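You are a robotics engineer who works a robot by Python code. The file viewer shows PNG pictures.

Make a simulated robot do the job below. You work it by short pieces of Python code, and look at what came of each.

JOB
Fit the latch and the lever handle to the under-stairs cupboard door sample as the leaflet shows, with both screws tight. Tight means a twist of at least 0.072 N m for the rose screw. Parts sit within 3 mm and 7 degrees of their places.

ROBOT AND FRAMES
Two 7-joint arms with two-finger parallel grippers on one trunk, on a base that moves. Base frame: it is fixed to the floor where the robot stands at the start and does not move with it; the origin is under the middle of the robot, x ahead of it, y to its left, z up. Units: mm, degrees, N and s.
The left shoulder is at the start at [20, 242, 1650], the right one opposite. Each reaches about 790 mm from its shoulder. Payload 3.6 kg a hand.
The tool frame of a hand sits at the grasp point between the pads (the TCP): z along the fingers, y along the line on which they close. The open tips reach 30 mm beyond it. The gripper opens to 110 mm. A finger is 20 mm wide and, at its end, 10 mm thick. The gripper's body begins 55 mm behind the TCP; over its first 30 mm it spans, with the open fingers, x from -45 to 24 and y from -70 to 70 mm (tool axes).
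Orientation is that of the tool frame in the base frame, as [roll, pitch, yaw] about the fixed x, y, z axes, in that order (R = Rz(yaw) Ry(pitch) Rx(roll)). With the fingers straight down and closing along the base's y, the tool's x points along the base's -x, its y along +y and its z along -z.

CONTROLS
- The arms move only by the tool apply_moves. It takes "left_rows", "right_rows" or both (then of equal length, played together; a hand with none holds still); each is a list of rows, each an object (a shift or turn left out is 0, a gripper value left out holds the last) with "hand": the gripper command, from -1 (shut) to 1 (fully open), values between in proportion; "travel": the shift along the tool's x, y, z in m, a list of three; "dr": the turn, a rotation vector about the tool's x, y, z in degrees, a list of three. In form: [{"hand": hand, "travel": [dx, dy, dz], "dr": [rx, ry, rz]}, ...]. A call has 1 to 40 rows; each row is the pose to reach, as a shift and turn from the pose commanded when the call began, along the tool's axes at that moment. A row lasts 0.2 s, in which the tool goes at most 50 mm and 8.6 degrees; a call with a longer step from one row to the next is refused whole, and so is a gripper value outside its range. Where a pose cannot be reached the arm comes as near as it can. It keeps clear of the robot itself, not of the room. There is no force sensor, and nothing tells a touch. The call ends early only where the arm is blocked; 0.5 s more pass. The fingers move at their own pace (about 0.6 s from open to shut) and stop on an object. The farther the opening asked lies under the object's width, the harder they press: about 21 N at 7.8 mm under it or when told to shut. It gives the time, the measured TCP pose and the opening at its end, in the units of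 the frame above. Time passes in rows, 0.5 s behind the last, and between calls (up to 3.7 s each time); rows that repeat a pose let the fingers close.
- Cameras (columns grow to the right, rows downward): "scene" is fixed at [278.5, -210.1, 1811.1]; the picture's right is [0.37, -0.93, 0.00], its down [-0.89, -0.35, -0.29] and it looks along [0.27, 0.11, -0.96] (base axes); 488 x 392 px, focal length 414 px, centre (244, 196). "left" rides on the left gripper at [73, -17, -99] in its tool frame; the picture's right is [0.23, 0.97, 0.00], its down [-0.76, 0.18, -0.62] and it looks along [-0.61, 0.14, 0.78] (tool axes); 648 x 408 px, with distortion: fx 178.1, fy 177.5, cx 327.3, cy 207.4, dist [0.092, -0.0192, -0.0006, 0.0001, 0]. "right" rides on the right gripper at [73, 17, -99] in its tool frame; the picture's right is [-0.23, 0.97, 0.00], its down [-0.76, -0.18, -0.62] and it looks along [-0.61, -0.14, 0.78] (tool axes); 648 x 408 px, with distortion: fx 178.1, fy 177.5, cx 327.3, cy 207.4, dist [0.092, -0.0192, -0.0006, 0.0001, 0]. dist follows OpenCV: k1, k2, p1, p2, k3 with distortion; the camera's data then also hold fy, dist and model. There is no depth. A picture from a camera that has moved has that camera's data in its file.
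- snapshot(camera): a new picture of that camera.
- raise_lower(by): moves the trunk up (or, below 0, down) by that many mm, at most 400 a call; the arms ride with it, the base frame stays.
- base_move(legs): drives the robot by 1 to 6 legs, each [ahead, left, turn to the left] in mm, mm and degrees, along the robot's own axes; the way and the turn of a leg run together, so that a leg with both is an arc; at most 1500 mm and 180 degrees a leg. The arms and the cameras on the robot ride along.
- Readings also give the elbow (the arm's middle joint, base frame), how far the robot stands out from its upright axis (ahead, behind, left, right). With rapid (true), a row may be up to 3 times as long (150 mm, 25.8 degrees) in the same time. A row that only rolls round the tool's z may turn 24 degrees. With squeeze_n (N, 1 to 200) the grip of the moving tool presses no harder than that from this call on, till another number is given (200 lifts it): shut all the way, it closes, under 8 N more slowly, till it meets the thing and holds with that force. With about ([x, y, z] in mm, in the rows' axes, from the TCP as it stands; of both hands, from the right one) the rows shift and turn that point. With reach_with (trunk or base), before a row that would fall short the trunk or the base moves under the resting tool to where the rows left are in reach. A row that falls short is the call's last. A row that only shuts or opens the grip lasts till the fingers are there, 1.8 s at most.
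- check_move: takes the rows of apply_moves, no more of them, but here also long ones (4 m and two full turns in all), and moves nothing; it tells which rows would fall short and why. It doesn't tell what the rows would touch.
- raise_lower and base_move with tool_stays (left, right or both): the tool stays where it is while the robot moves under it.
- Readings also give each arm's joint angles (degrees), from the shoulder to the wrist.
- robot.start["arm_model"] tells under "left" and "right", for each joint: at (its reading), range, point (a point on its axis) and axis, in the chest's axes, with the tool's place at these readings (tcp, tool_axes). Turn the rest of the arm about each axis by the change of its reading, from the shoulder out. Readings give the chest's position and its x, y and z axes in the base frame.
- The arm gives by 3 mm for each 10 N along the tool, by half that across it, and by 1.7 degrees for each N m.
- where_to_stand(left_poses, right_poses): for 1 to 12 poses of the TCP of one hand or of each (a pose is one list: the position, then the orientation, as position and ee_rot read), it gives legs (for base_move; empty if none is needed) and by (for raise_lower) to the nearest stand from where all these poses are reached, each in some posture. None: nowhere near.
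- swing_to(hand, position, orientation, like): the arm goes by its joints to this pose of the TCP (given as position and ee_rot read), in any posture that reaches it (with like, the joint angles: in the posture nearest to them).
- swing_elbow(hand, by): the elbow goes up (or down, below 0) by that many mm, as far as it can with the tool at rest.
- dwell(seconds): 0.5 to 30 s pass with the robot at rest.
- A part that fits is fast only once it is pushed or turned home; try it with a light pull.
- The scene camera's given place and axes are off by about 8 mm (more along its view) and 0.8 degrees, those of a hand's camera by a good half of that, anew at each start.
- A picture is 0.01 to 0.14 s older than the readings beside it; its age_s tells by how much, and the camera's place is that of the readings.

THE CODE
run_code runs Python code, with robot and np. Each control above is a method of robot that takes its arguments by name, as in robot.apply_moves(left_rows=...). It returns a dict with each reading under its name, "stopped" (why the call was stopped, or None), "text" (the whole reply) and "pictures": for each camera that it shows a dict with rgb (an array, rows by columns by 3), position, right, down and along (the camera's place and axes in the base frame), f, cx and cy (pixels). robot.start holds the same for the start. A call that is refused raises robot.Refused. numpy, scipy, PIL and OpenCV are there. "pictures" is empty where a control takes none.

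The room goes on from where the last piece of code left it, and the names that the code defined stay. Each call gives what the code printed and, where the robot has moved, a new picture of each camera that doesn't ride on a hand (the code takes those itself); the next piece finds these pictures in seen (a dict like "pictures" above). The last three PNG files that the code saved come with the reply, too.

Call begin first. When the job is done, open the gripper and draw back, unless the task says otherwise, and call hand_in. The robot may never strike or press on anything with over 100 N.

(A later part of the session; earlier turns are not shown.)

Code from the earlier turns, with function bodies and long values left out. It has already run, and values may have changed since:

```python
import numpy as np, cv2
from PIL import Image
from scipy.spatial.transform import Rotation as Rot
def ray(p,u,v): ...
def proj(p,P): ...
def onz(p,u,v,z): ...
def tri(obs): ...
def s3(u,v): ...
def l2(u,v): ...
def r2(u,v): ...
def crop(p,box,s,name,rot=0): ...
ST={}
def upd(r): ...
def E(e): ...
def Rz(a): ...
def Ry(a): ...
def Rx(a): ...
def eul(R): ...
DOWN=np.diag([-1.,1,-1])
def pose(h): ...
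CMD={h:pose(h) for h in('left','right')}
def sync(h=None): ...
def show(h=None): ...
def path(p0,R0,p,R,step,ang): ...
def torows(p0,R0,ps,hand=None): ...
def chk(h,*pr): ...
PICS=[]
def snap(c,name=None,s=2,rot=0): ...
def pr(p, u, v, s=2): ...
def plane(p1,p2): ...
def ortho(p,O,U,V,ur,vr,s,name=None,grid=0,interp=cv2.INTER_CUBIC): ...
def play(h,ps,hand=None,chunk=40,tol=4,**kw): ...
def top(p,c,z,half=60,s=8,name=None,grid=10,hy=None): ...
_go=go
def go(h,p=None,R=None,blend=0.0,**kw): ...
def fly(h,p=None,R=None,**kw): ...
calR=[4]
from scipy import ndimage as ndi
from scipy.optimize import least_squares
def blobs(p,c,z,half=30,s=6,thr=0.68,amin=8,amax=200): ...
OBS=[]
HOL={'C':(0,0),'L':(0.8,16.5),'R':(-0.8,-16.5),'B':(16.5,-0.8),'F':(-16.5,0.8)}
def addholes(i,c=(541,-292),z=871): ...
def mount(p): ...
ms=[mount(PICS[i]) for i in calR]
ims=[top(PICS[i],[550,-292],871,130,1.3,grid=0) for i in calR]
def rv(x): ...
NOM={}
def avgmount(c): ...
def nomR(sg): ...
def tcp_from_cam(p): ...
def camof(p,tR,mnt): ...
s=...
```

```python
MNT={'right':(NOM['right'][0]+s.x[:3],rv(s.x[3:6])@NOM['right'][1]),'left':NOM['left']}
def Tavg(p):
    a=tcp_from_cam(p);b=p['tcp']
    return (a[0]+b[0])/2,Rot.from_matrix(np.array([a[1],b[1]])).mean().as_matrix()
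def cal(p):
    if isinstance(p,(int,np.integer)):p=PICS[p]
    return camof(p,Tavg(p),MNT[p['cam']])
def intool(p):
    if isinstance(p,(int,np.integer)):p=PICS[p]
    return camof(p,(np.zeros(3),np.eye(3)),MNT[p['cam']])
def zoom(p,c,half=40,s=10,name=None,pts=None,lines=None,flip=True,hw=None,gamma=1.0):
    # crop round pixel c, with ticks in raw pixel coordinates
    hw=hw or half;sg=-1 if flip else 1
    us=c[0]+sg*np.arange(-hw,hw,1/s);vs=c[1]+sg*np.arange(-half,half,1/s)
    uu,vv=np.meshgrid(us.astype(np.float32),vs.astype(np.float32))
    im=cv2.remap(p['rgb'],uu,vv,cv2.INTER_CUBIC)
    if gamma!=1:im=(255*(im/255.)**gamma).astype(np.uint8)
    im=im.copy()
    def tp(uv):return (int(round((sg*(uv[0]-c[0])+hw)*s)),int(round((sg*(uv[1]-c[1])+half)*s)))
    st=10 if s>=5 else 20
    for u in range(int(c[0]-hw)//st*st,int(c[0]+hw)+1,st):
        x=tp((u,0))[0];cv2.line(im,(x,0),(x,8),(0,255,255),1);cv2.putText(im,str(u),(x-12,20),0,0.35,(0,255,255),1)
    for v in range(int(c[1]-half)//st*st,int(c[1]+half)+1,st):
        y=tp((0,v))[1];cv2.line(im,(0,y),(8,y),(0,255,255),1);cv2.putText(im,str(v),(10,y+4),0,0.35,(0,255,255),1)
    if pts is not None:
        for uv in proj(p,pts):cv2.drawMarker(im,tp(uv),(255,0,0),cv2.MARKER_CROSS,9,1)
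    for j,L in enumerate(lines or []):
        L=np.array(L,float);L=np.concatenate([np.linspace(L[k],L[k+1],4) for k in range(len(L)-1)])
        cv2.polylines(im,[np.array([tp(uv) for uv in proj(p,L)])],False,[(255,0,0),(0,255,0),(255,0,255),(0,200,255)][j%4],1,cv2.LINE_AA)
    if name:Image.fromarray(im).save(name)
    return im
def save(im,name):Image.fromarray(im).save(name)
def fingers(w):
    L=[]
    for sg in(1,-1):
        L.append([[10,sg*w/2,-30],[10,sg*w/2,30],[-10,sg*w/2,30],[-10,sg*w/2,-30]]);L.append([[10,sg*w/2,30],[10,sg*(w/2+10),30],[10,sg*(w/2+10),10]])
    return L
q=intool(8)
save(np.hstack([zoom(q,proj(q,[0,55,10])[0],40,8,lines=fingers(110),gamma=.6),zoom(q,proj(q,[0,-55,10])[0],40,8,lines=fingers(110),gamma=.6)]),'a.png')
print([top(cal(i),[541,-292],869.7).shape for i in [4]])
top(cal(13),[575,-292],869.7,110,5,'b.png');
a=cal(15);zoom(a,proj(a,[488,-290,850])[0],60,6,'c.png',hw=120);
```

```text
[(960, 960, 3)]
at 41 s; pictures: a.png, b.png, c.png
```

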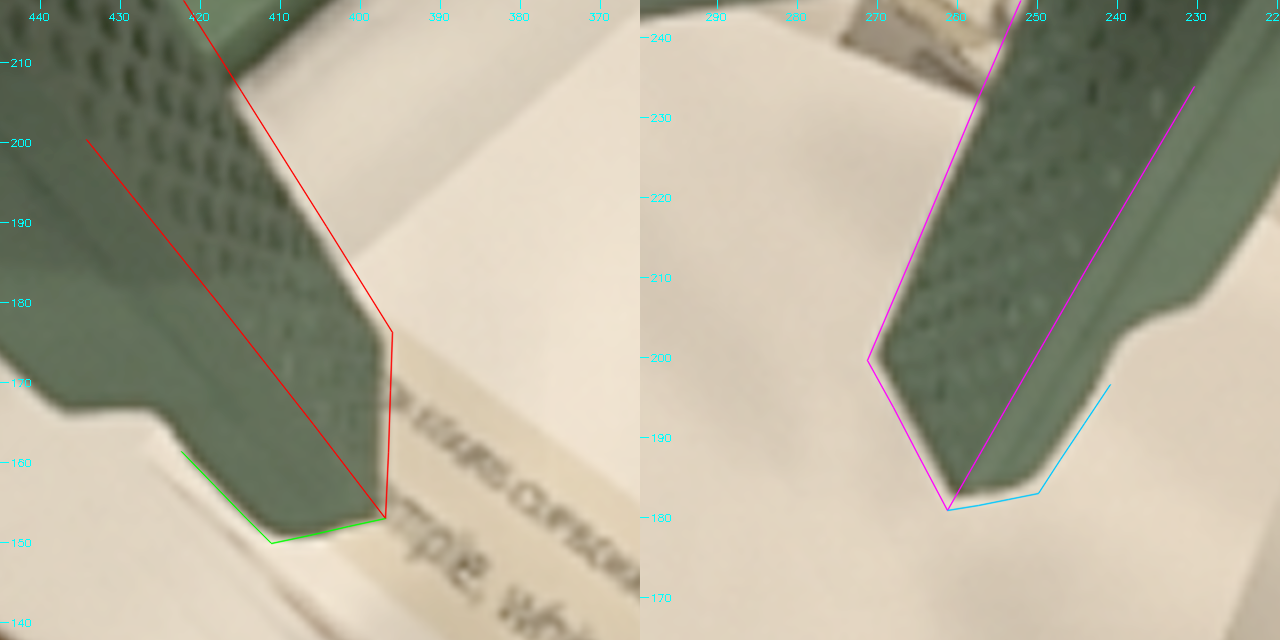

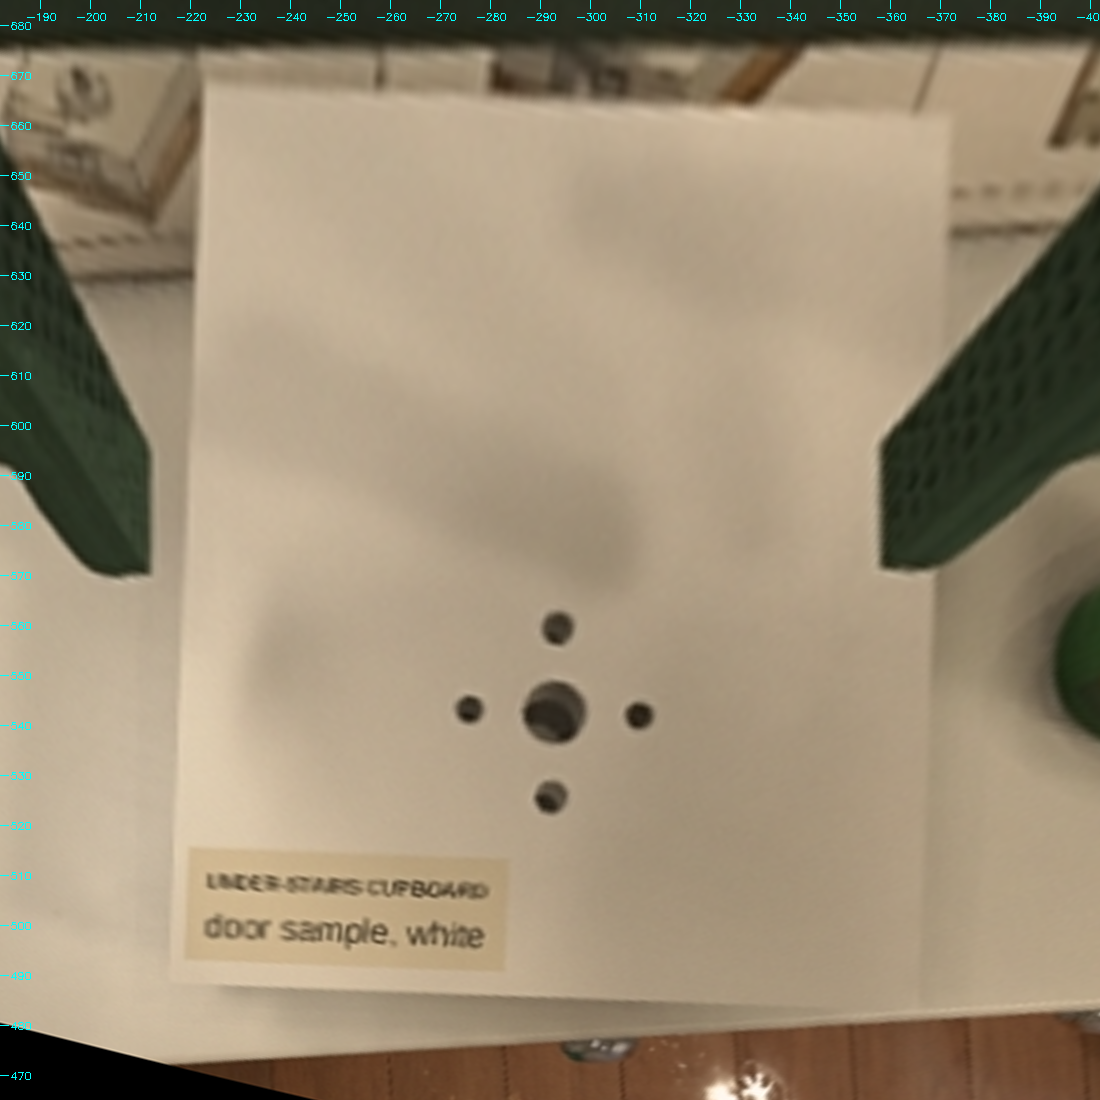

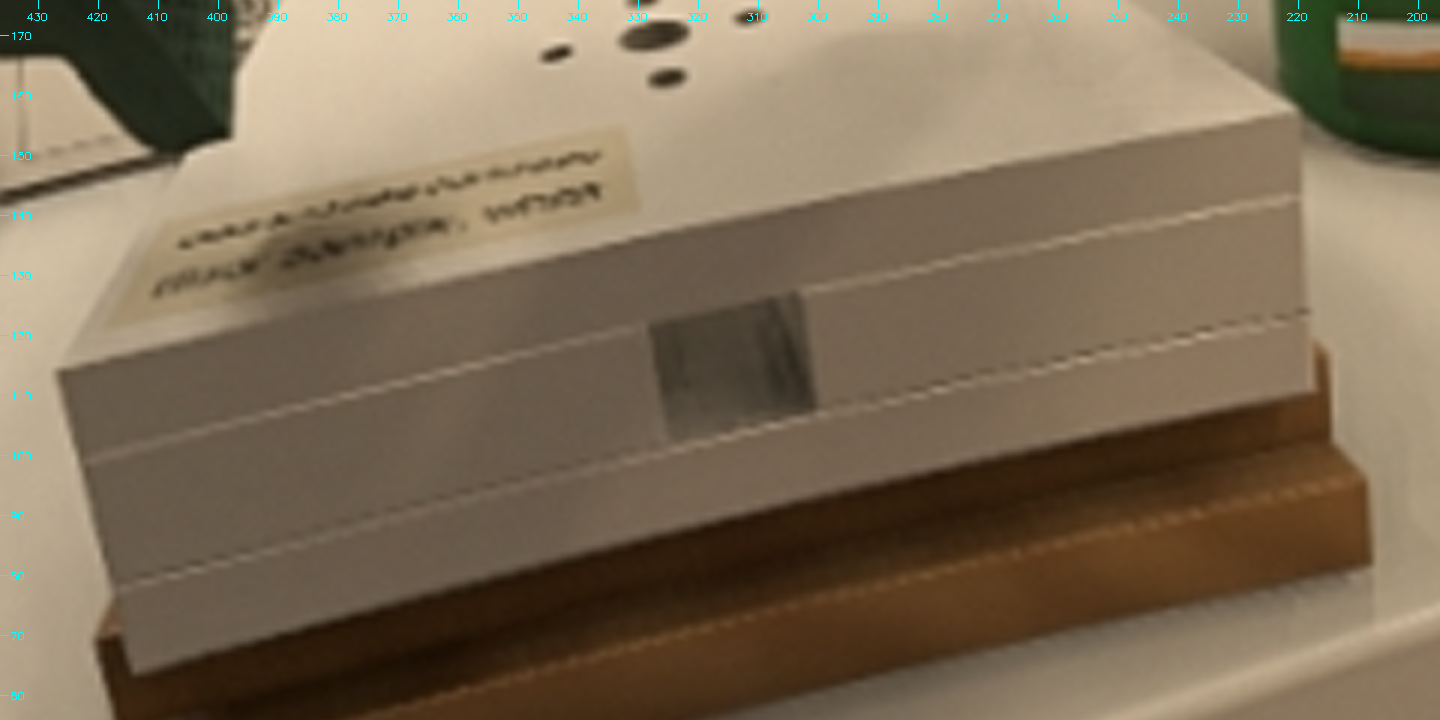

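```python
D0=np.array([542.7,-292.9,869.7]);DY=-2.05;RD=Rz(DY)
def dw(p):return D0+RD@np.array(p,float)
def wd(p):return RD.T@(np.array(p,float)-D0)
def onplane(p,u,v,O,n):
    o,d=ray(p,u,v);return o+d*((np.array(O)-o)@n)/(d@n)
a=cal(15)
def z2(c,x,y,half,s,hw=None):  # zoom-picture coords -> raw
    hw=hw or half;return c[0]-(x/s-hw),c[1]-(y/s-half)
c=proj(a,[488,-290,850])[0]
for nm,xy in dict(TL=(57,370),TR=(1299,110),bTL=(648,322),bTR=(801,290),bBL=(667,444),bBR=(818,409),BL=(134,674),BR=(1314,391)).items():
    print(nm,wd(onplane(a,*z2(c,*xy,60,6,120),dw([-57,0,0]),RD[:,0])).round(1))
fly('right',[500,-200,990],Ry(-15)@DOWN)
fly('right',[540,-37,900],Ry(-10)@DOWN)
a=cal(snap('right','a.png',rot=180))
fly('right',[560,-30,880],Rz(40)@Ry(-35)@DOWN)
b=cal(snap('right','b.png',rot=180))
```

```text
TL [-57.  74.   0.]
TR [-57.  -75.1   0.7]
bTL [-57.    9.1 -10.9]
bTR [-57.  -10.  -10.9]
bBL [-57.    9.1 -27.5]
bBR [-57.  -10.1 -27.3]
BL [-57.   73.8 -39.6]
BR [-57.  -75.1 -38.9]
right at [ 499.9 -200.   989.8] err [-0.1  0.  -0.2] rot err [-0.2  0.1 -0.3] open 110.0 q [26.1, 23.6, -27.3, 117.1, 82.9, -144.2, 93.7]
right at [539.1 -36.6 899.1] err [-0.9  0.4 -0.9] rot err [-0.1  0.2 -0. ] open 110.0 q [35.7, 1.5, -44.1, 81.6, 56.8, -119.5, 84.2]
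pic 16 right
right at [561.1 -29.9 880.9] err [1.1 0.1 0.9] rot err [ 0.1 -0.3  0.2] open 110.0 q [34.2, 17.9, -55.5, 88.6, 46.0, -68.4, 31.5]
pic 17 right
at 47 s; pictures: scene, a.png, b.png
```

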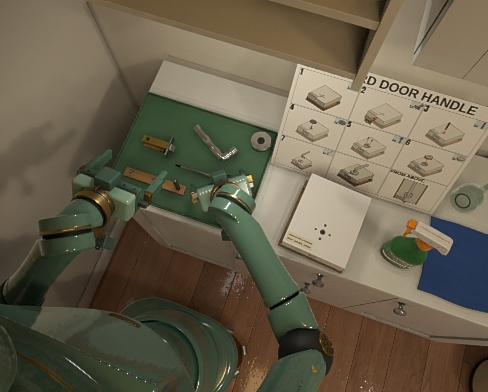

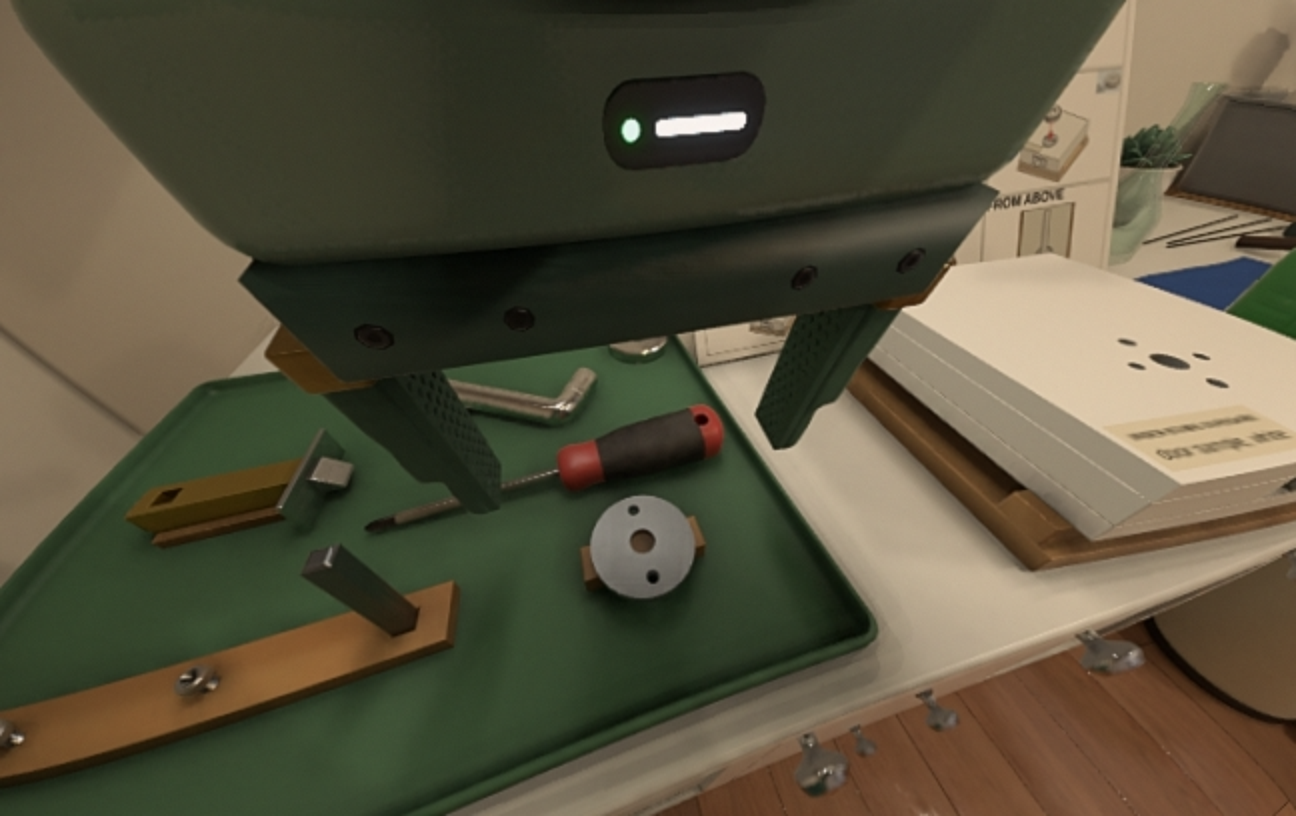

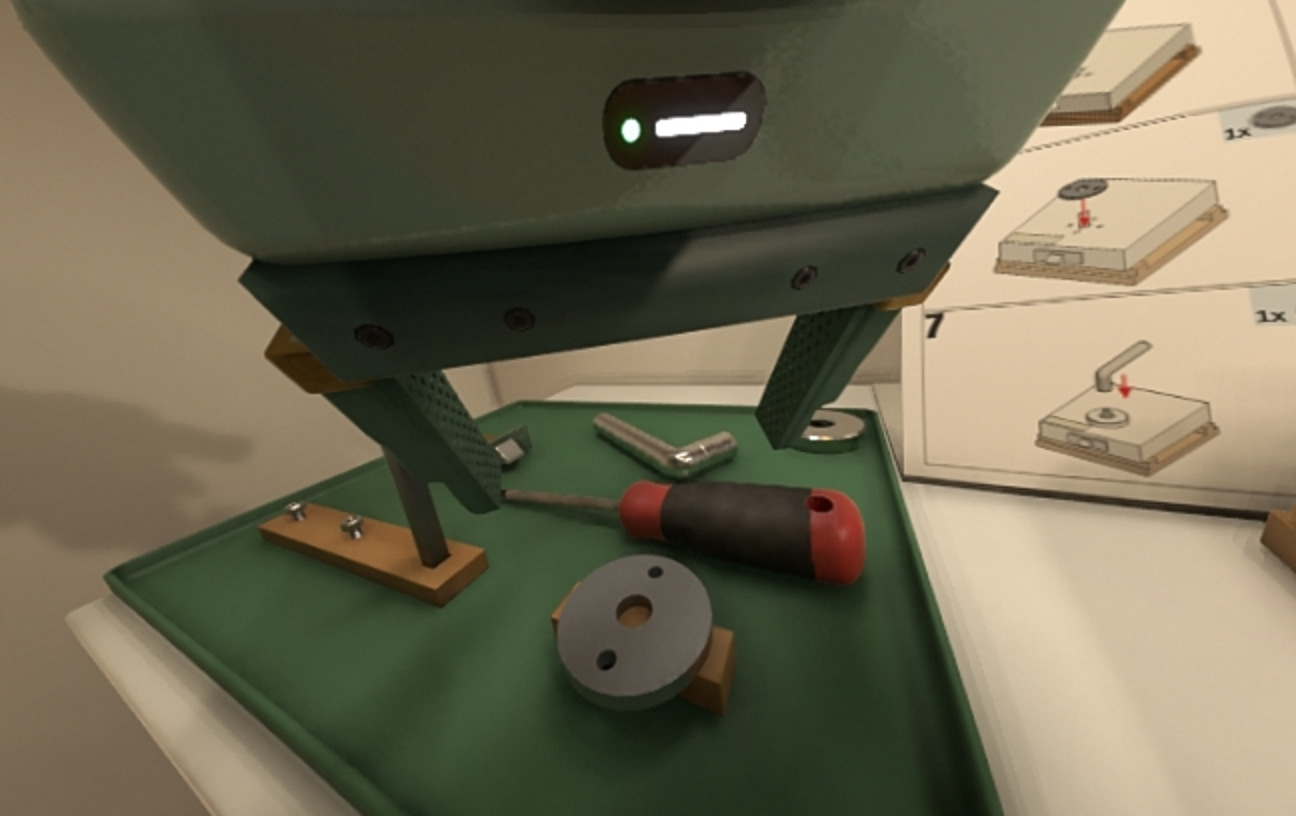

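```python
fly('right',[520,-80,960],Rz(40)@Ry(-30)@DOWN)
chk('left',([430,250,1150],Ry(-85)@DOWN))
chk('left',([350,250,950],Ry(-30)@DOWN))
chk('left',([250,260,820],Ry(-10)@DOWN))
Rl=Rz(90)@Ry(-25)@DOWN
print(robot.where_to_stand(right_poses=[[611,140,835]+list(eul(Rl)),[515,193,840]+list(eul(Rz(45)@Ry(-20)@DOWN)),[460,-291,860]+list(eul(Ry(-25)@DOWN))])['text'])
```

```text
right at [518.9 -79.9 959.2] err [-1.1  0.1 -0.8] rot err [ 0.1 -0.2  0.2] open 110.0 q [35.7, 28.8, -52.3, 110.8, 61.7, -91.4, 45.0]
left hand would fall short: row 1 (row 1: joint 4 at its end (1 is at the shoulder); short by 132.0 mm and 22.0 degrees; the last pose is in reach with the trunk moved by 100.0 mm; with reach_with the robot looks for a place from which the rows are in reach)
left hand would fall short: row 1 (row 1: joint 4 at its end (1 is at the shoulder); short by 115.0 mm and 14.0 degrees; the last pose is in reach with the trunk moved by 50.0 mm; with reach_with the robot looks for a place from which the rows are in reach)
every row is in reach
legs: [[75.0, 150.0, 0.0]]
by: -100.0
at 48 s; pictures: scene
```

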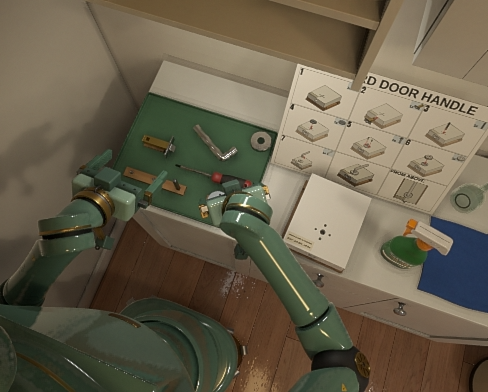

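```python
fly('left',[380,160,940],Ry(-35)@DOWN);show('left')
fly('left',[260,240,820],Ry(-10)@DOWN);show('left');print(ST['stands out'])
```

```text
left at [380.6 159.2 940.8] err [ 0.6 -0.8  0.8] rot err [-0.  0.  0.] open 110.0 q [-17.1, 9.7, -25.3, 138.4, 15.4, -100.6, 55.2]
left [380.6, 159.2, 940.8] [-180.0, 35.0, -180.0] open 110.0 q [-17.1, 9.7, -25.3, 138.4, 15.4, -100.6, 55.2] elb [26.6, 283.7, 998.9]
left at [256.5 239.3 820.6] err [-3.5 -0.7  0.6] rot err [ 0.2 -0.  -0.1] open 110.0 q [-32.9, 22.2, -14.0, 129.0, 32.4, -94.0, 53.0]
left [256.5, 239.3, 820.6] [179.8, 10.0, 179.9] open 110.0 q [-32.9, 22.2, -14.0, 129.0, 32.4, -94.0, 53.0] elb [-36.9, 351.9, 1045.7]
[509.0, 303.0, 419.0, 444.0]
at 52 s; pictures: scene
```

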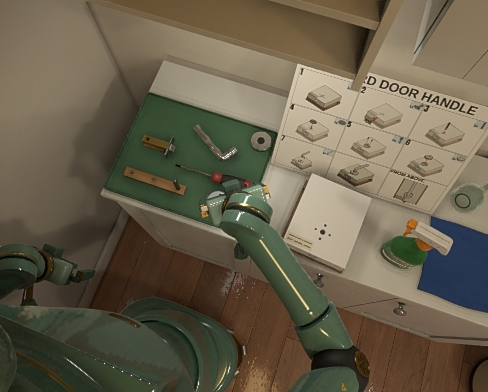

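```python
r=upd(robot.swing_elbow(hand='left',by=-40));print(r['stopped'],ST['stands out']);show('left');sync('left')
a=cal(snap('left','a.png',rot=180))
```

```text
None [509.0, 303.0, 371.0, 444.0]
left [256.6, 239.5, 820.6] [179.8, 10.0, 179.9] open 110.0 q [-34.7, 13.7, -8.5, 129.1, 31.0, -94.9, 43.9] elb [-51.1, 312.0, 1043.2]
pic 18 left
at 53 s; pictures: scene, a.png
```

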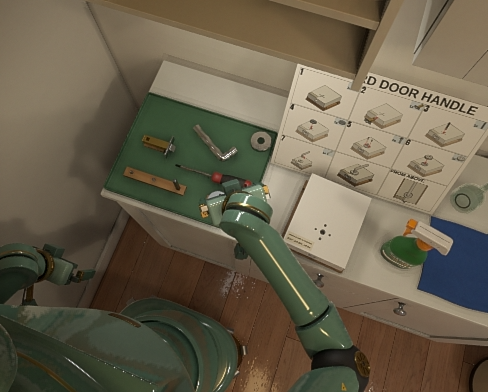

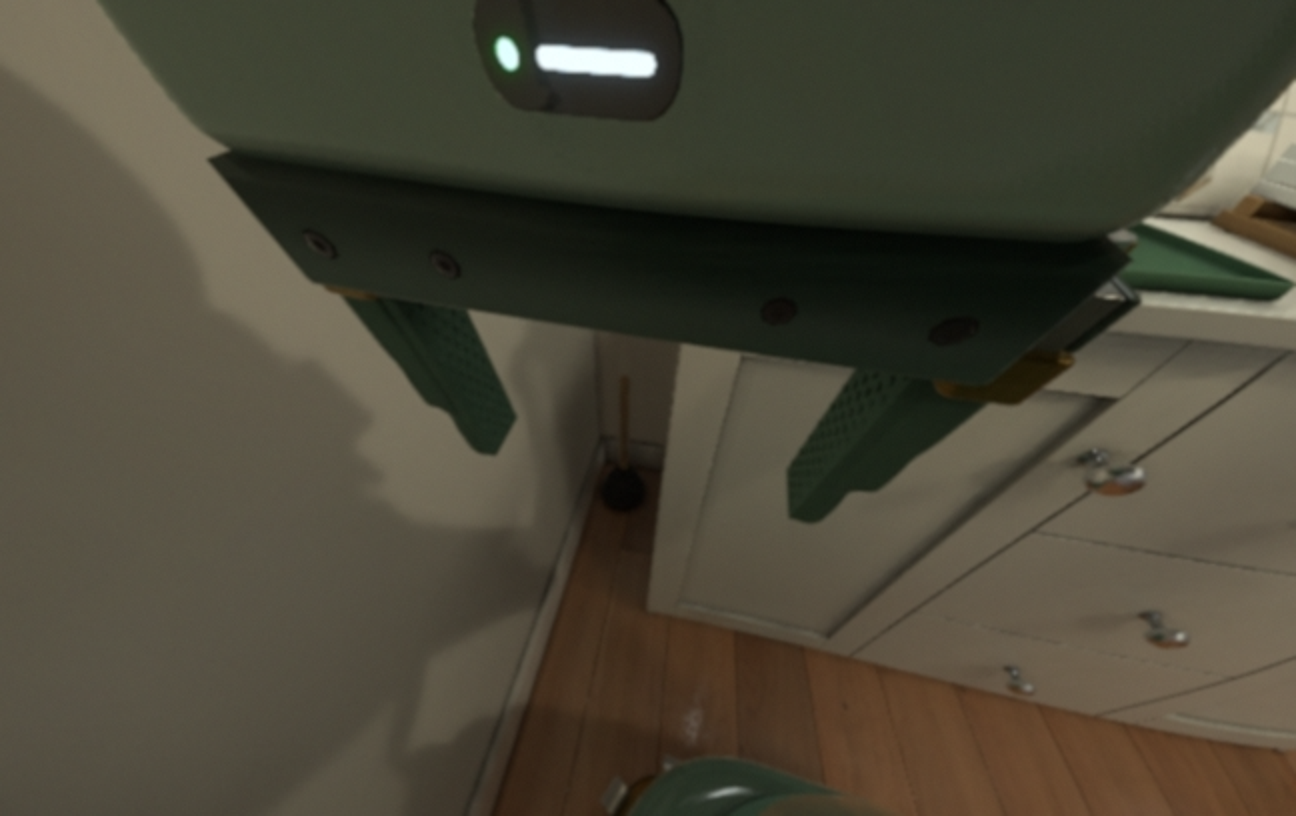

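```python
for uv in[(491,814),(540,670),(577,560),(603,470),(648,611),(1100,716)]:print(onz(*pr(a,*uv),0).round())
for z in(80,100):
  for uv in[(467,814),(535,620),(600,445)]:print('skirt top',onz(*pr(a,*uv),z).round())
for z in (100,200,300):print('base',onz(*pr(a,715,758),z).round(),onz(*pr(a,612,785),z).round())
for uv in[(915,160),(925,80),(935,2)]:print(onz(*r2(*uv),0).round())
r=upd(robot.swing_elbow(hand='left',by=-40));print(r['stopped'],ST['stands out']);show('left');sync('left')
```

```text
[145. 424.   0.]
[324. 428.   0.]
[541. 434.   0.]
[818. 454.   0.]
[473. 239.   0.]
[ 524. -618.   -0.]
skirt top [140. 439.  80.]
skirt top [380. 454.  80.]
skirt top [847. 470.  80.]
skirt top [141. 434. 100.]
skirt top [375. 448. 100.]
skirt top [831. 464. 100.]
base [271.  96. 100.] [209. 243. 100.]
base [258. 111. 200.] [204. 241. 200.]
base [246. 127. 300.] [199. 238. 300.]
[533. 453.   0.]
[376. 438.   0.]
[251. 428.   0.]
None [509.0, 303.0, 371.0, 444.0]
left [256.6, 239.3, 820.6] [179.8, 10.0, 179.9] open 110.0 q [-34.7, 13.7, -8.6, 129.1, 30.9, -94.9, 43.9] elb [-51.1, 312.0, 1043.2]
at 53 s; pictures: scene
```

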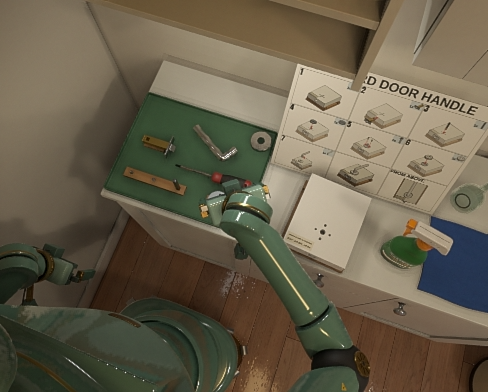

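```python
def base_to(x,y,hd,stay='right'):
    x0,y0,h0=ST['robot x, y, heading'];d=Rz(-(h0+hd)/2)@np.array([x-x0,y-y0,0])
    kw={'tool_stays':stay} if stay else {}
    r=upd(robot.base_move(legs=[[float(d[0]),float(d[1]),float(hd-h0)]],**kw));sync()
    print('base',r['stopped'],ST['robot x, y, heading'],ST['stands out'],'chest',ST['chest position']);show();return r
def trunk(by,stay='right'):
    kw={'tool_stays':stay} if stay else {}
    r=upd(robot.raise_lower(by=by,**kw));sync();print('trunk',r['stopped'],ST['chest position'],ST['stands out']);show();return r
fly('right',[560,-40,970],Rz(50)@Ry(-25)@DOWN)
base_to(150,0,12)
chk('right',([611,140,930],Rl),([611,140,835],Rl))
```

```text
right at [559.1 -41.2 970.1] err [-0.9 -1.2  0.1] rot err [0.1 0.3 0. ] open 110.0 q [46.6, 19.5, -54.7, 95.2, 73.0, -95.9, 34.5]
base None [149.9, 0.7, 11.8] [450.0, 312.0, 370.0, 492.0] chest [174.7, 4.3, 1300.3]
left [287.5, 272.1, 820.5] [179.8, 10.0, -168.5] open 110.0 q [-34.7, 13.7, -8.6, 129.1, 30.9, -94.8, 43.9] elb [-32.5, 280.6, 1041.6]
right [560.1, -41.1, 968.7] [180.0, 25.1, -130.1] open 110.0 q [33.5, 38.3, -53.2, 124.2, 68.4, -100.1, 56.2] elb [418.3, -369.6, 1082.2]
every row is in reach
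at 56 s; pictures: scene
```

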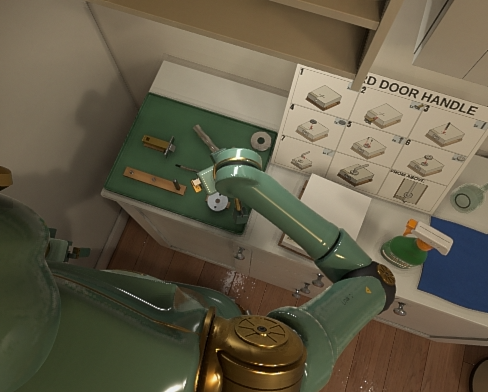

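```python
fly('right',[611,130,920],Rl);show('right')
p1=cal(snap('right','a.png',rot=180))
fly('right',[611,150,890],Rz(45)@Ry(-15)@DOWN);show('right')
p2=cal(snap('right','b.png',rot=180))
fly('right',[590,150,920],Rz(5)@Rx(15)@Ry(-15)@DOWN);show('right')
p3=cal(snap('right','c.png',rot=180))
```

```text
right at [610.1 130.9 921.5] err [-0.9  0.9  1.5] rot err [ 0.1 -0.2  0.2] open 110.0 q [48.8, 9.0, -60.5, 77.5, 77.9, -86.3, -0.7]
right [610.1, 130.9, 921.5] [-179.8, 25.1, -89.7] open 110.0 q [48.8, 9.0, -60.5, 77.5, 77.9, -86.3, -0.7] elb [473.0, -207.2, 1087.5]
pic 19 right
right at [611.1 149.2 889.2] err [ 0.1 -0.8 -0.8] rot err [-0.4  0.2 -0.4] open 110.0 q [47.3, -2.2, -62.2, 68.3, 59.5, -95.3, 52.9]
right [611.1, 149.2, 889.2] [-179.9, 14.6, -135.4] open 110.0 q [47.3, -2.2, -62.2, 68.3, 59.5, -95.3, 52.9] elb [454.9, -147.5, 1084.7]
pic 20 right
right at [590.5 150.7 920. ] err [0.5 0.7 0. ] rot err [-0.2  0.1 -0.2] open 110.0 q [37.8, -1.8, -52.8, 83.0, 51.9, -102.3, 95.3]
right [590.5, 150.7, 920.0] [164.7, 14.4, -179.1] open 110.0 q [37.8, -1.8, -52.8, 83.0, 51.9, -102.3, 95.3] elb [422.4, -160.1, 1052.3]
pic 21 right
at 61 s; pictures: scene, a.png, b.png, c.png
```

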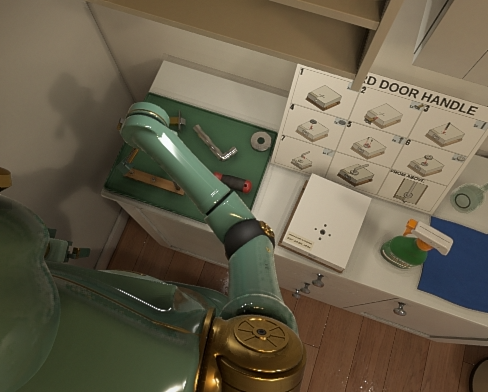

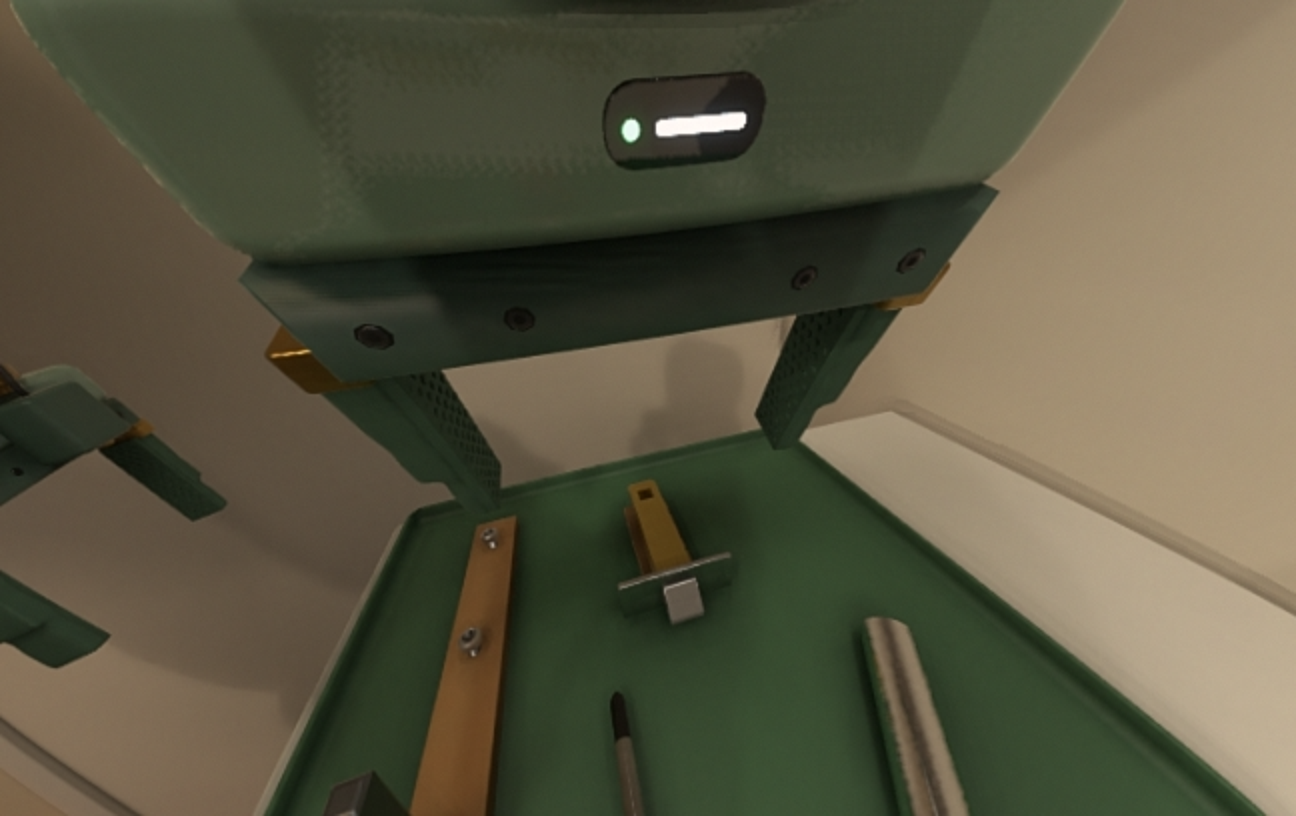

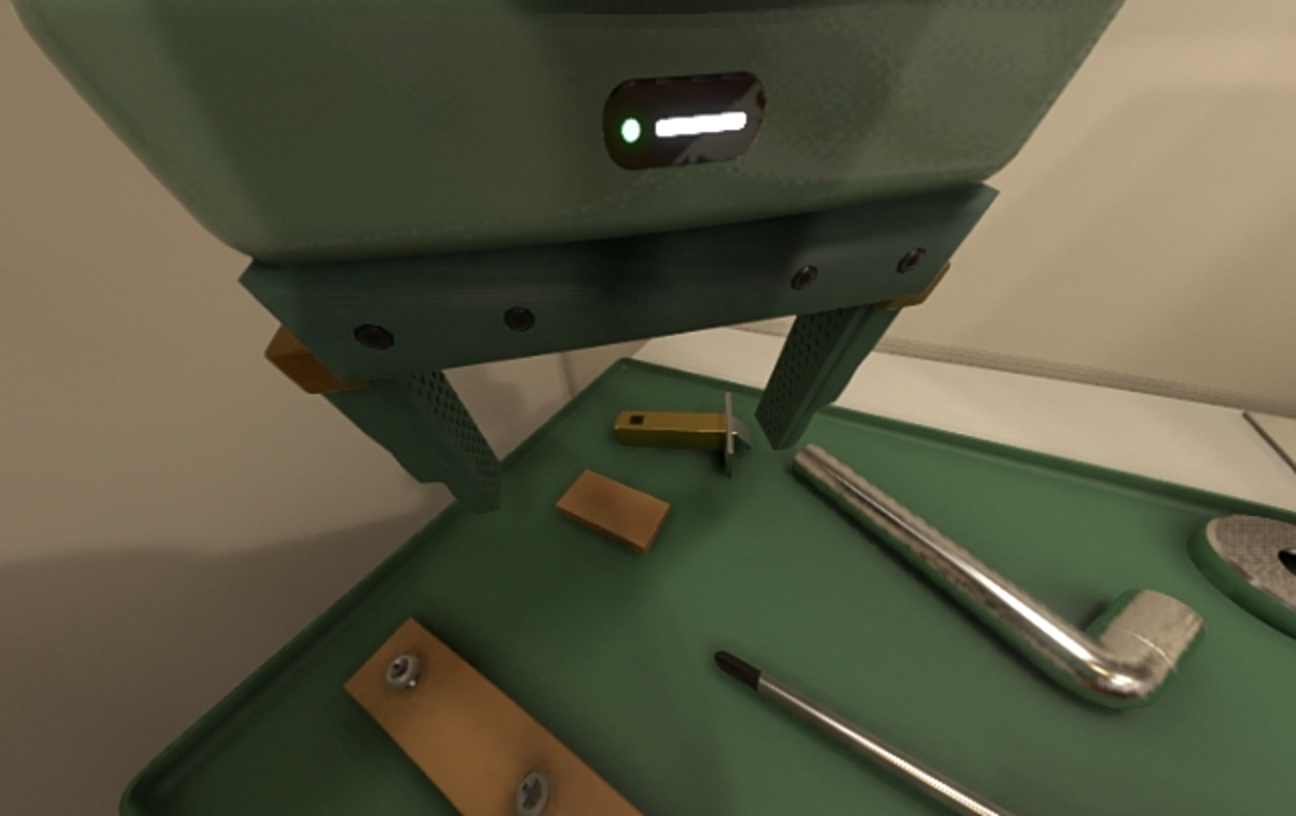

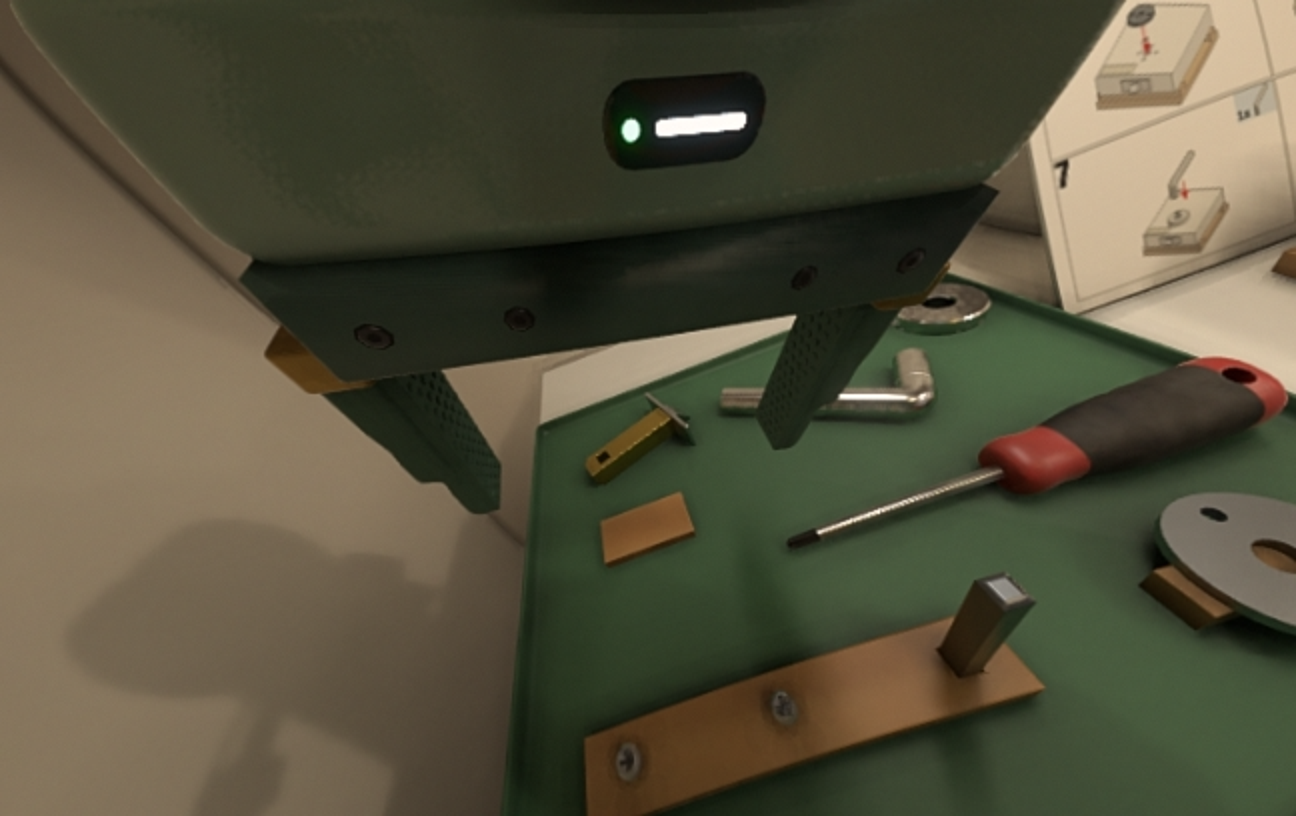

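```python
p16=cal(16);p17=cal(17)
print('latch hole before',tri([pr(p16,169,495),pr(p1,645,494)]))
print('latch hole after',tri([pr(p2,637,420),pr(p3,603,457)]))
print('block corners',tri([pr(p2,557,506),pr(p3,605,563)]),tri([pr(p2,588,470),pr(p3,601,522)]),tri([pr(p2,669,505),pr(p3,682,492)]),tri([pr(p2,645,547),pr(p3,694,532)]))
print('screw1',tri([pr(p1,490,535),pr(p2,402,670),pr(p3,627,762),pr(p17,295,509)]))
print('screw2',tri([pr(p1,471,638),pr(p2,531,794),pr(p3,783,708),pr(p17,352,524),pr(p16,195,683)]))
print('driver tip',tri([pr(p1,617,692),pr(p2,715,656),pr(p3,787,544),pr(p16,365,528)]))
print('spindle top',tri([pr(p3,1005,589),pr(p16,321,560)]))
print('plate corner before',tri([pr(p16,323,430),pr(p1,731,554)]),tri([pr(p16,277,507),pr(p1,618,586)]))
fly('right',[590,100,980],Rz(45)@Ry(-15)@DOWN)
p4=cal(snap('right','a.png',rot=180))
top(p4,[640,120],820,130,4,'b.png');
```

```text
latch hole before (array([619.1, 198.6, 823.8]), [np.float64(0.0), np.float64(0.0)])
latch hole after (array([681.1, 200.5, 814.5]), [np.float64(0.6), np.float64(0.6)])
block corners (array([607.3, 206.8, 803.9]), [np.float64(0.6), np.float64(0.6)]) (array([636.4, 208.8, 803. ]), [np.float64(0.0), np.float64(0.0)]) (array([635.5, 151.1, 808.7]), [np.float64(0.1), np.float64(0.1)]) (array([610.7, 151.2, 803.7]), [np.float64(0.4), np.float64(0.4)])
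screw1 (array([523.4, 196.3, 819.7]), [np.float64(0.4), np.float64(0.6), np.float64(0.8), np.float64(0.5)])
screw2 (array([526.3, 136.2, 819.5]), [np.float64(0.5), np.float64(1.0), np.float64(1.4), np.float64(0.8), np.float64(2.7)])
driver tip (array([586.4, 106.2, 807.6]), [np.float64(0.5), np.float64(1.3), np.float64(1.3), np.float64(2.1)])
spindle top (array([530.3,  71.1, 870.9]), [np.float64(1.8), np.float64(1.8)])
plate corner before (array([652.9, 143.4, 823.3]), [np.float64(0.2), np.float64(0.2)]) (array([593.5, 137.9, 827.1]), [np.float64(0.4), np.float64(0.4)])
right at [589.3 100.6 979. ] err [-0.7  0.6 -1. ] rot err [-0.1 -0.1  0.2] open 110.0 q [45.5, 6.3, -55.0, 94.9, 74.9, -122.6, 69.2]
pic 22 right
at 63 s; pictures: scene, a.png, b.png
```

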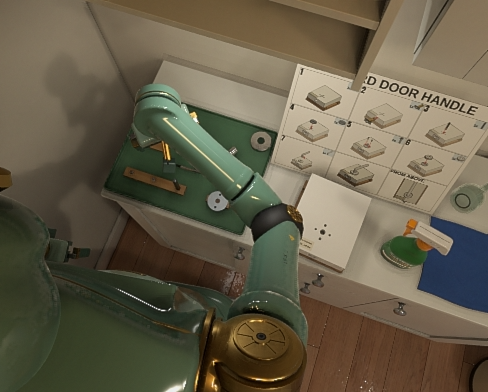

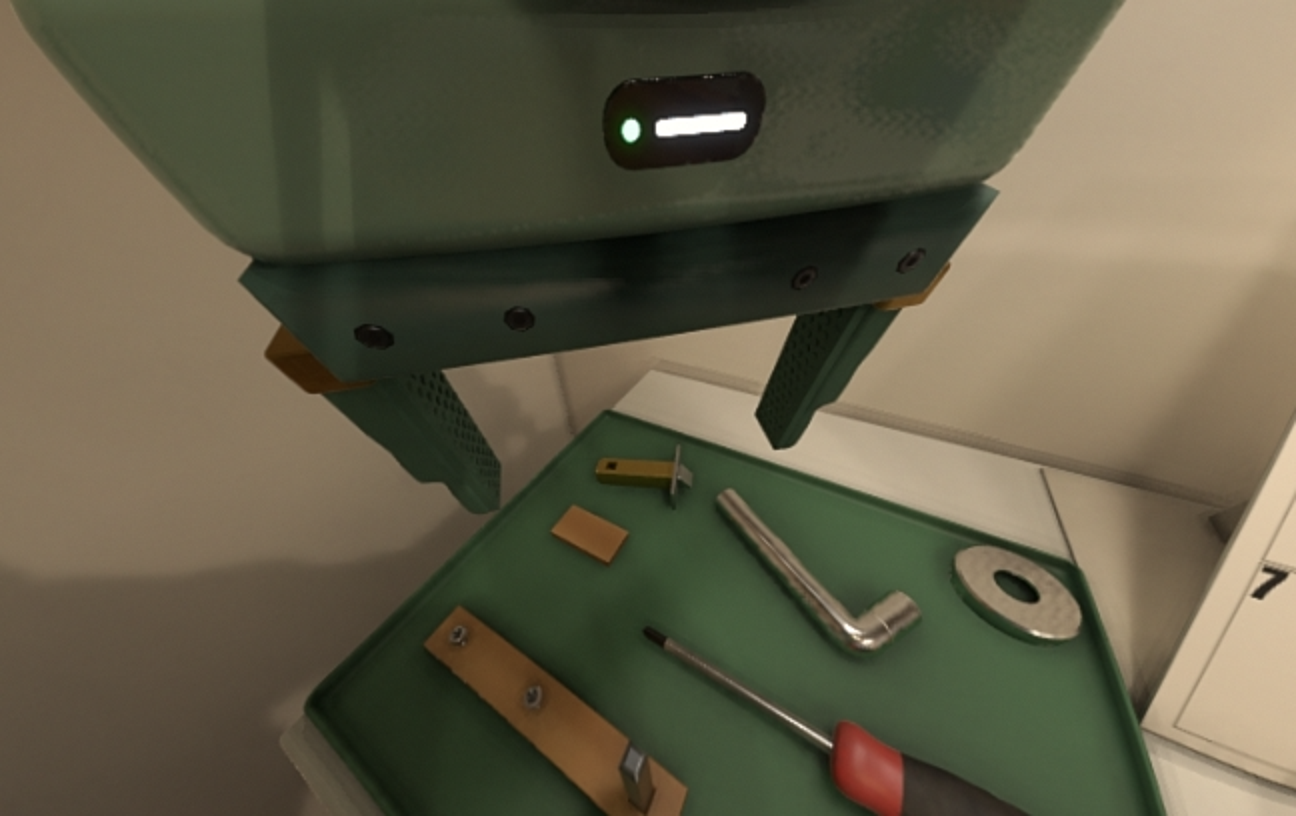

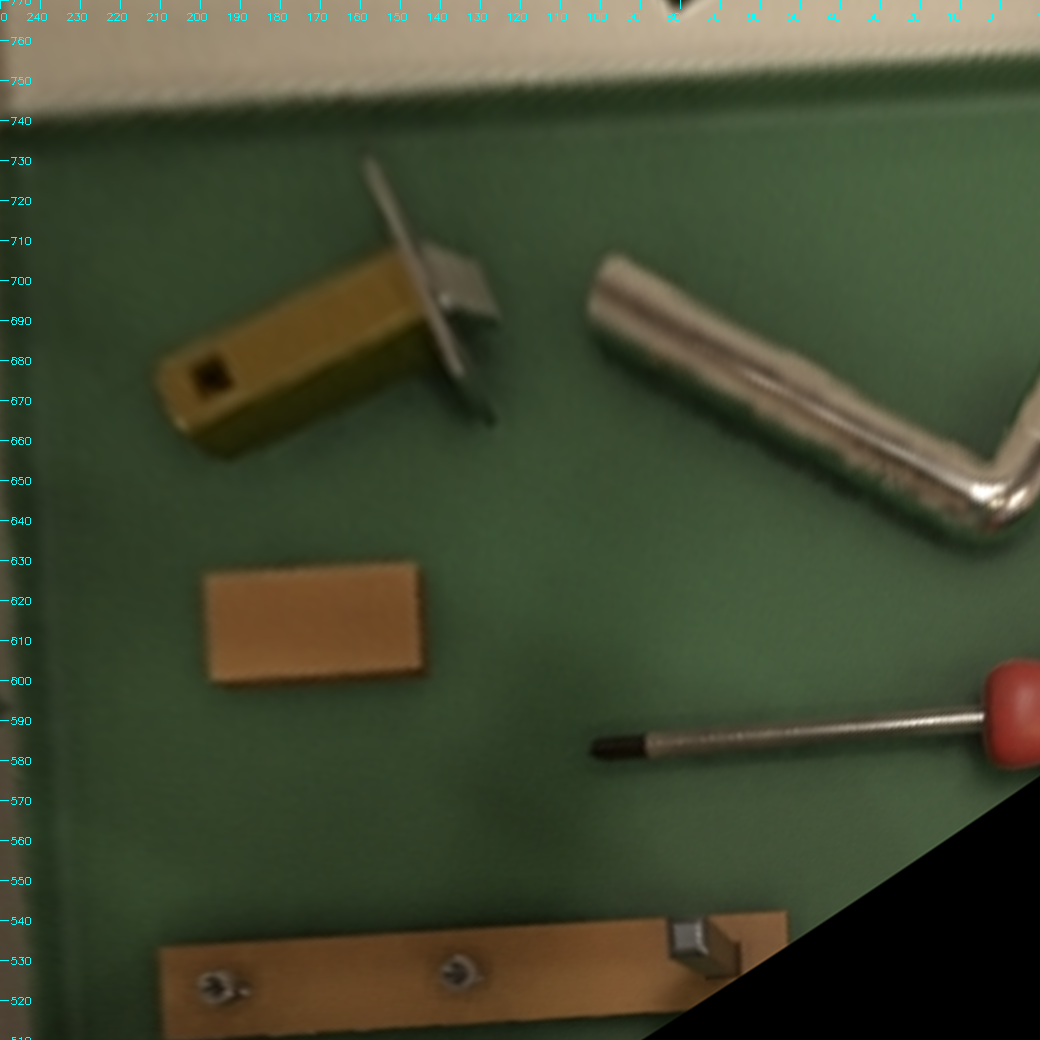

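```python
base_to(165,0,25)
trunk(-50)
Rl=Rz(115)@Ry(-15)@DOWN
chk('right',([699,160,900],Rl),([699,163,835],Rl))
```

```text
base None [166.4, -0.7, 24.9] [465.0, 315.0, 370.0, 404.0] chest [188.2, 9.6, 1300.2]
left [237.2, 294.9, 820.8] [179.8, 10.0, -155.2] open 110.0 q [-34.7, 13.7, -8.6, 129.1, 30.9, -94.8, 43.9] elb [-75.0, 230.0, 1044.6]
right [589.7, 100.5, 978.8] [-179.9, 15.0, -134.7] open 110.0 q [39.7, 21.2, -51.2, 111.1, 79.9, -128.0, 84.0] elb [521.3, -204.5, 1067.2]
trunk None [199.4, 13.2, 1249.8] [465.0, 315.0, 320.0, 413.0]
left [236.6, 295.7, 771.7] [179.7, 10.1, -155.2] open 110.0 q [-36.1, 5.5, -3.7, 130.1, 28.3, -93.4, 34.4] elb [-66.5, 189.2, 996.7]
right [590.2, 99.9, 979.9] [-179.8, 15.0, -134.7] open 110.0 q [48.5, 22.8, -52.7, 117.1, 94.7, -138.5, 97.9] elb [551.7, -198.7, 1040.9]
every row is in reach
at 67 s; pictures: scene
```

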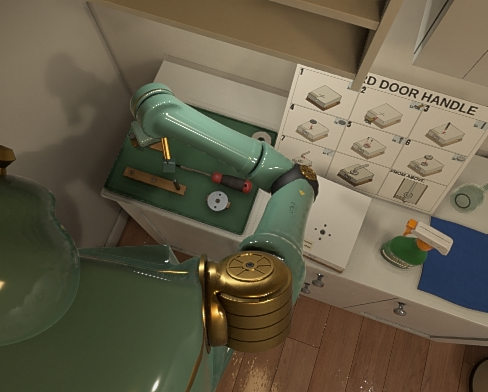

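```python
def hw_(mm):return float(np.clip(mm/55-1,-1,1))
fly('right',[690,165,900],Rz(45)@Ry(-12)@DOWN,hand=hw_(60));show('right')
p1=cal(snap('right'))
fly('right',[699,163,885],Rl);show('right')
p2=cal(snap('right'))
P=[692,175,815]
c1=proj(p1,P)[0];c2=proj(p2,P)[0]
zoom(p1,c1,40,12,'a.png',hw=50,gamma=.7);zoom(p2,c2,40,12,'b.png',hw=50,gamma=.7);
```

```text
right at [689.8 164.6 900. ] err [-0.2 -0.4  0. ] rot err [-0.   0.1 -0.2] open 60.2 q [51.1, 9.3, -48.4, 77.2, 70.7, -112.5, 60.7]
right [689.8, 164.6, 900.0] [179.9, 11.9, -135.2] open 60.2 q [51.1, 9.3, -48.4, 77.2, 70.7, -112.5, 60.7] elb [545.0, -120.9, 1045.1]
pic 23 right
right at [700.1 164.6 885.3] err [1.1 1.6 0.3] rot err [0.1 0.2 0. ] open 60.2 q [55.7, 10.1, -48.4, 63.1, 86.1, -105.0, -21.5]
right [700.1, 164.6, 885.3] [179.9, 15.2, -65.0] open 60.2 q [55.7, 10.1, -48.4, 63.1, 86.1, -105.0, -21.5] elb [559.9, -123.4, 1066.4]
pic 24 right
at 72 s; pictures: scene, a.png, b.png
```

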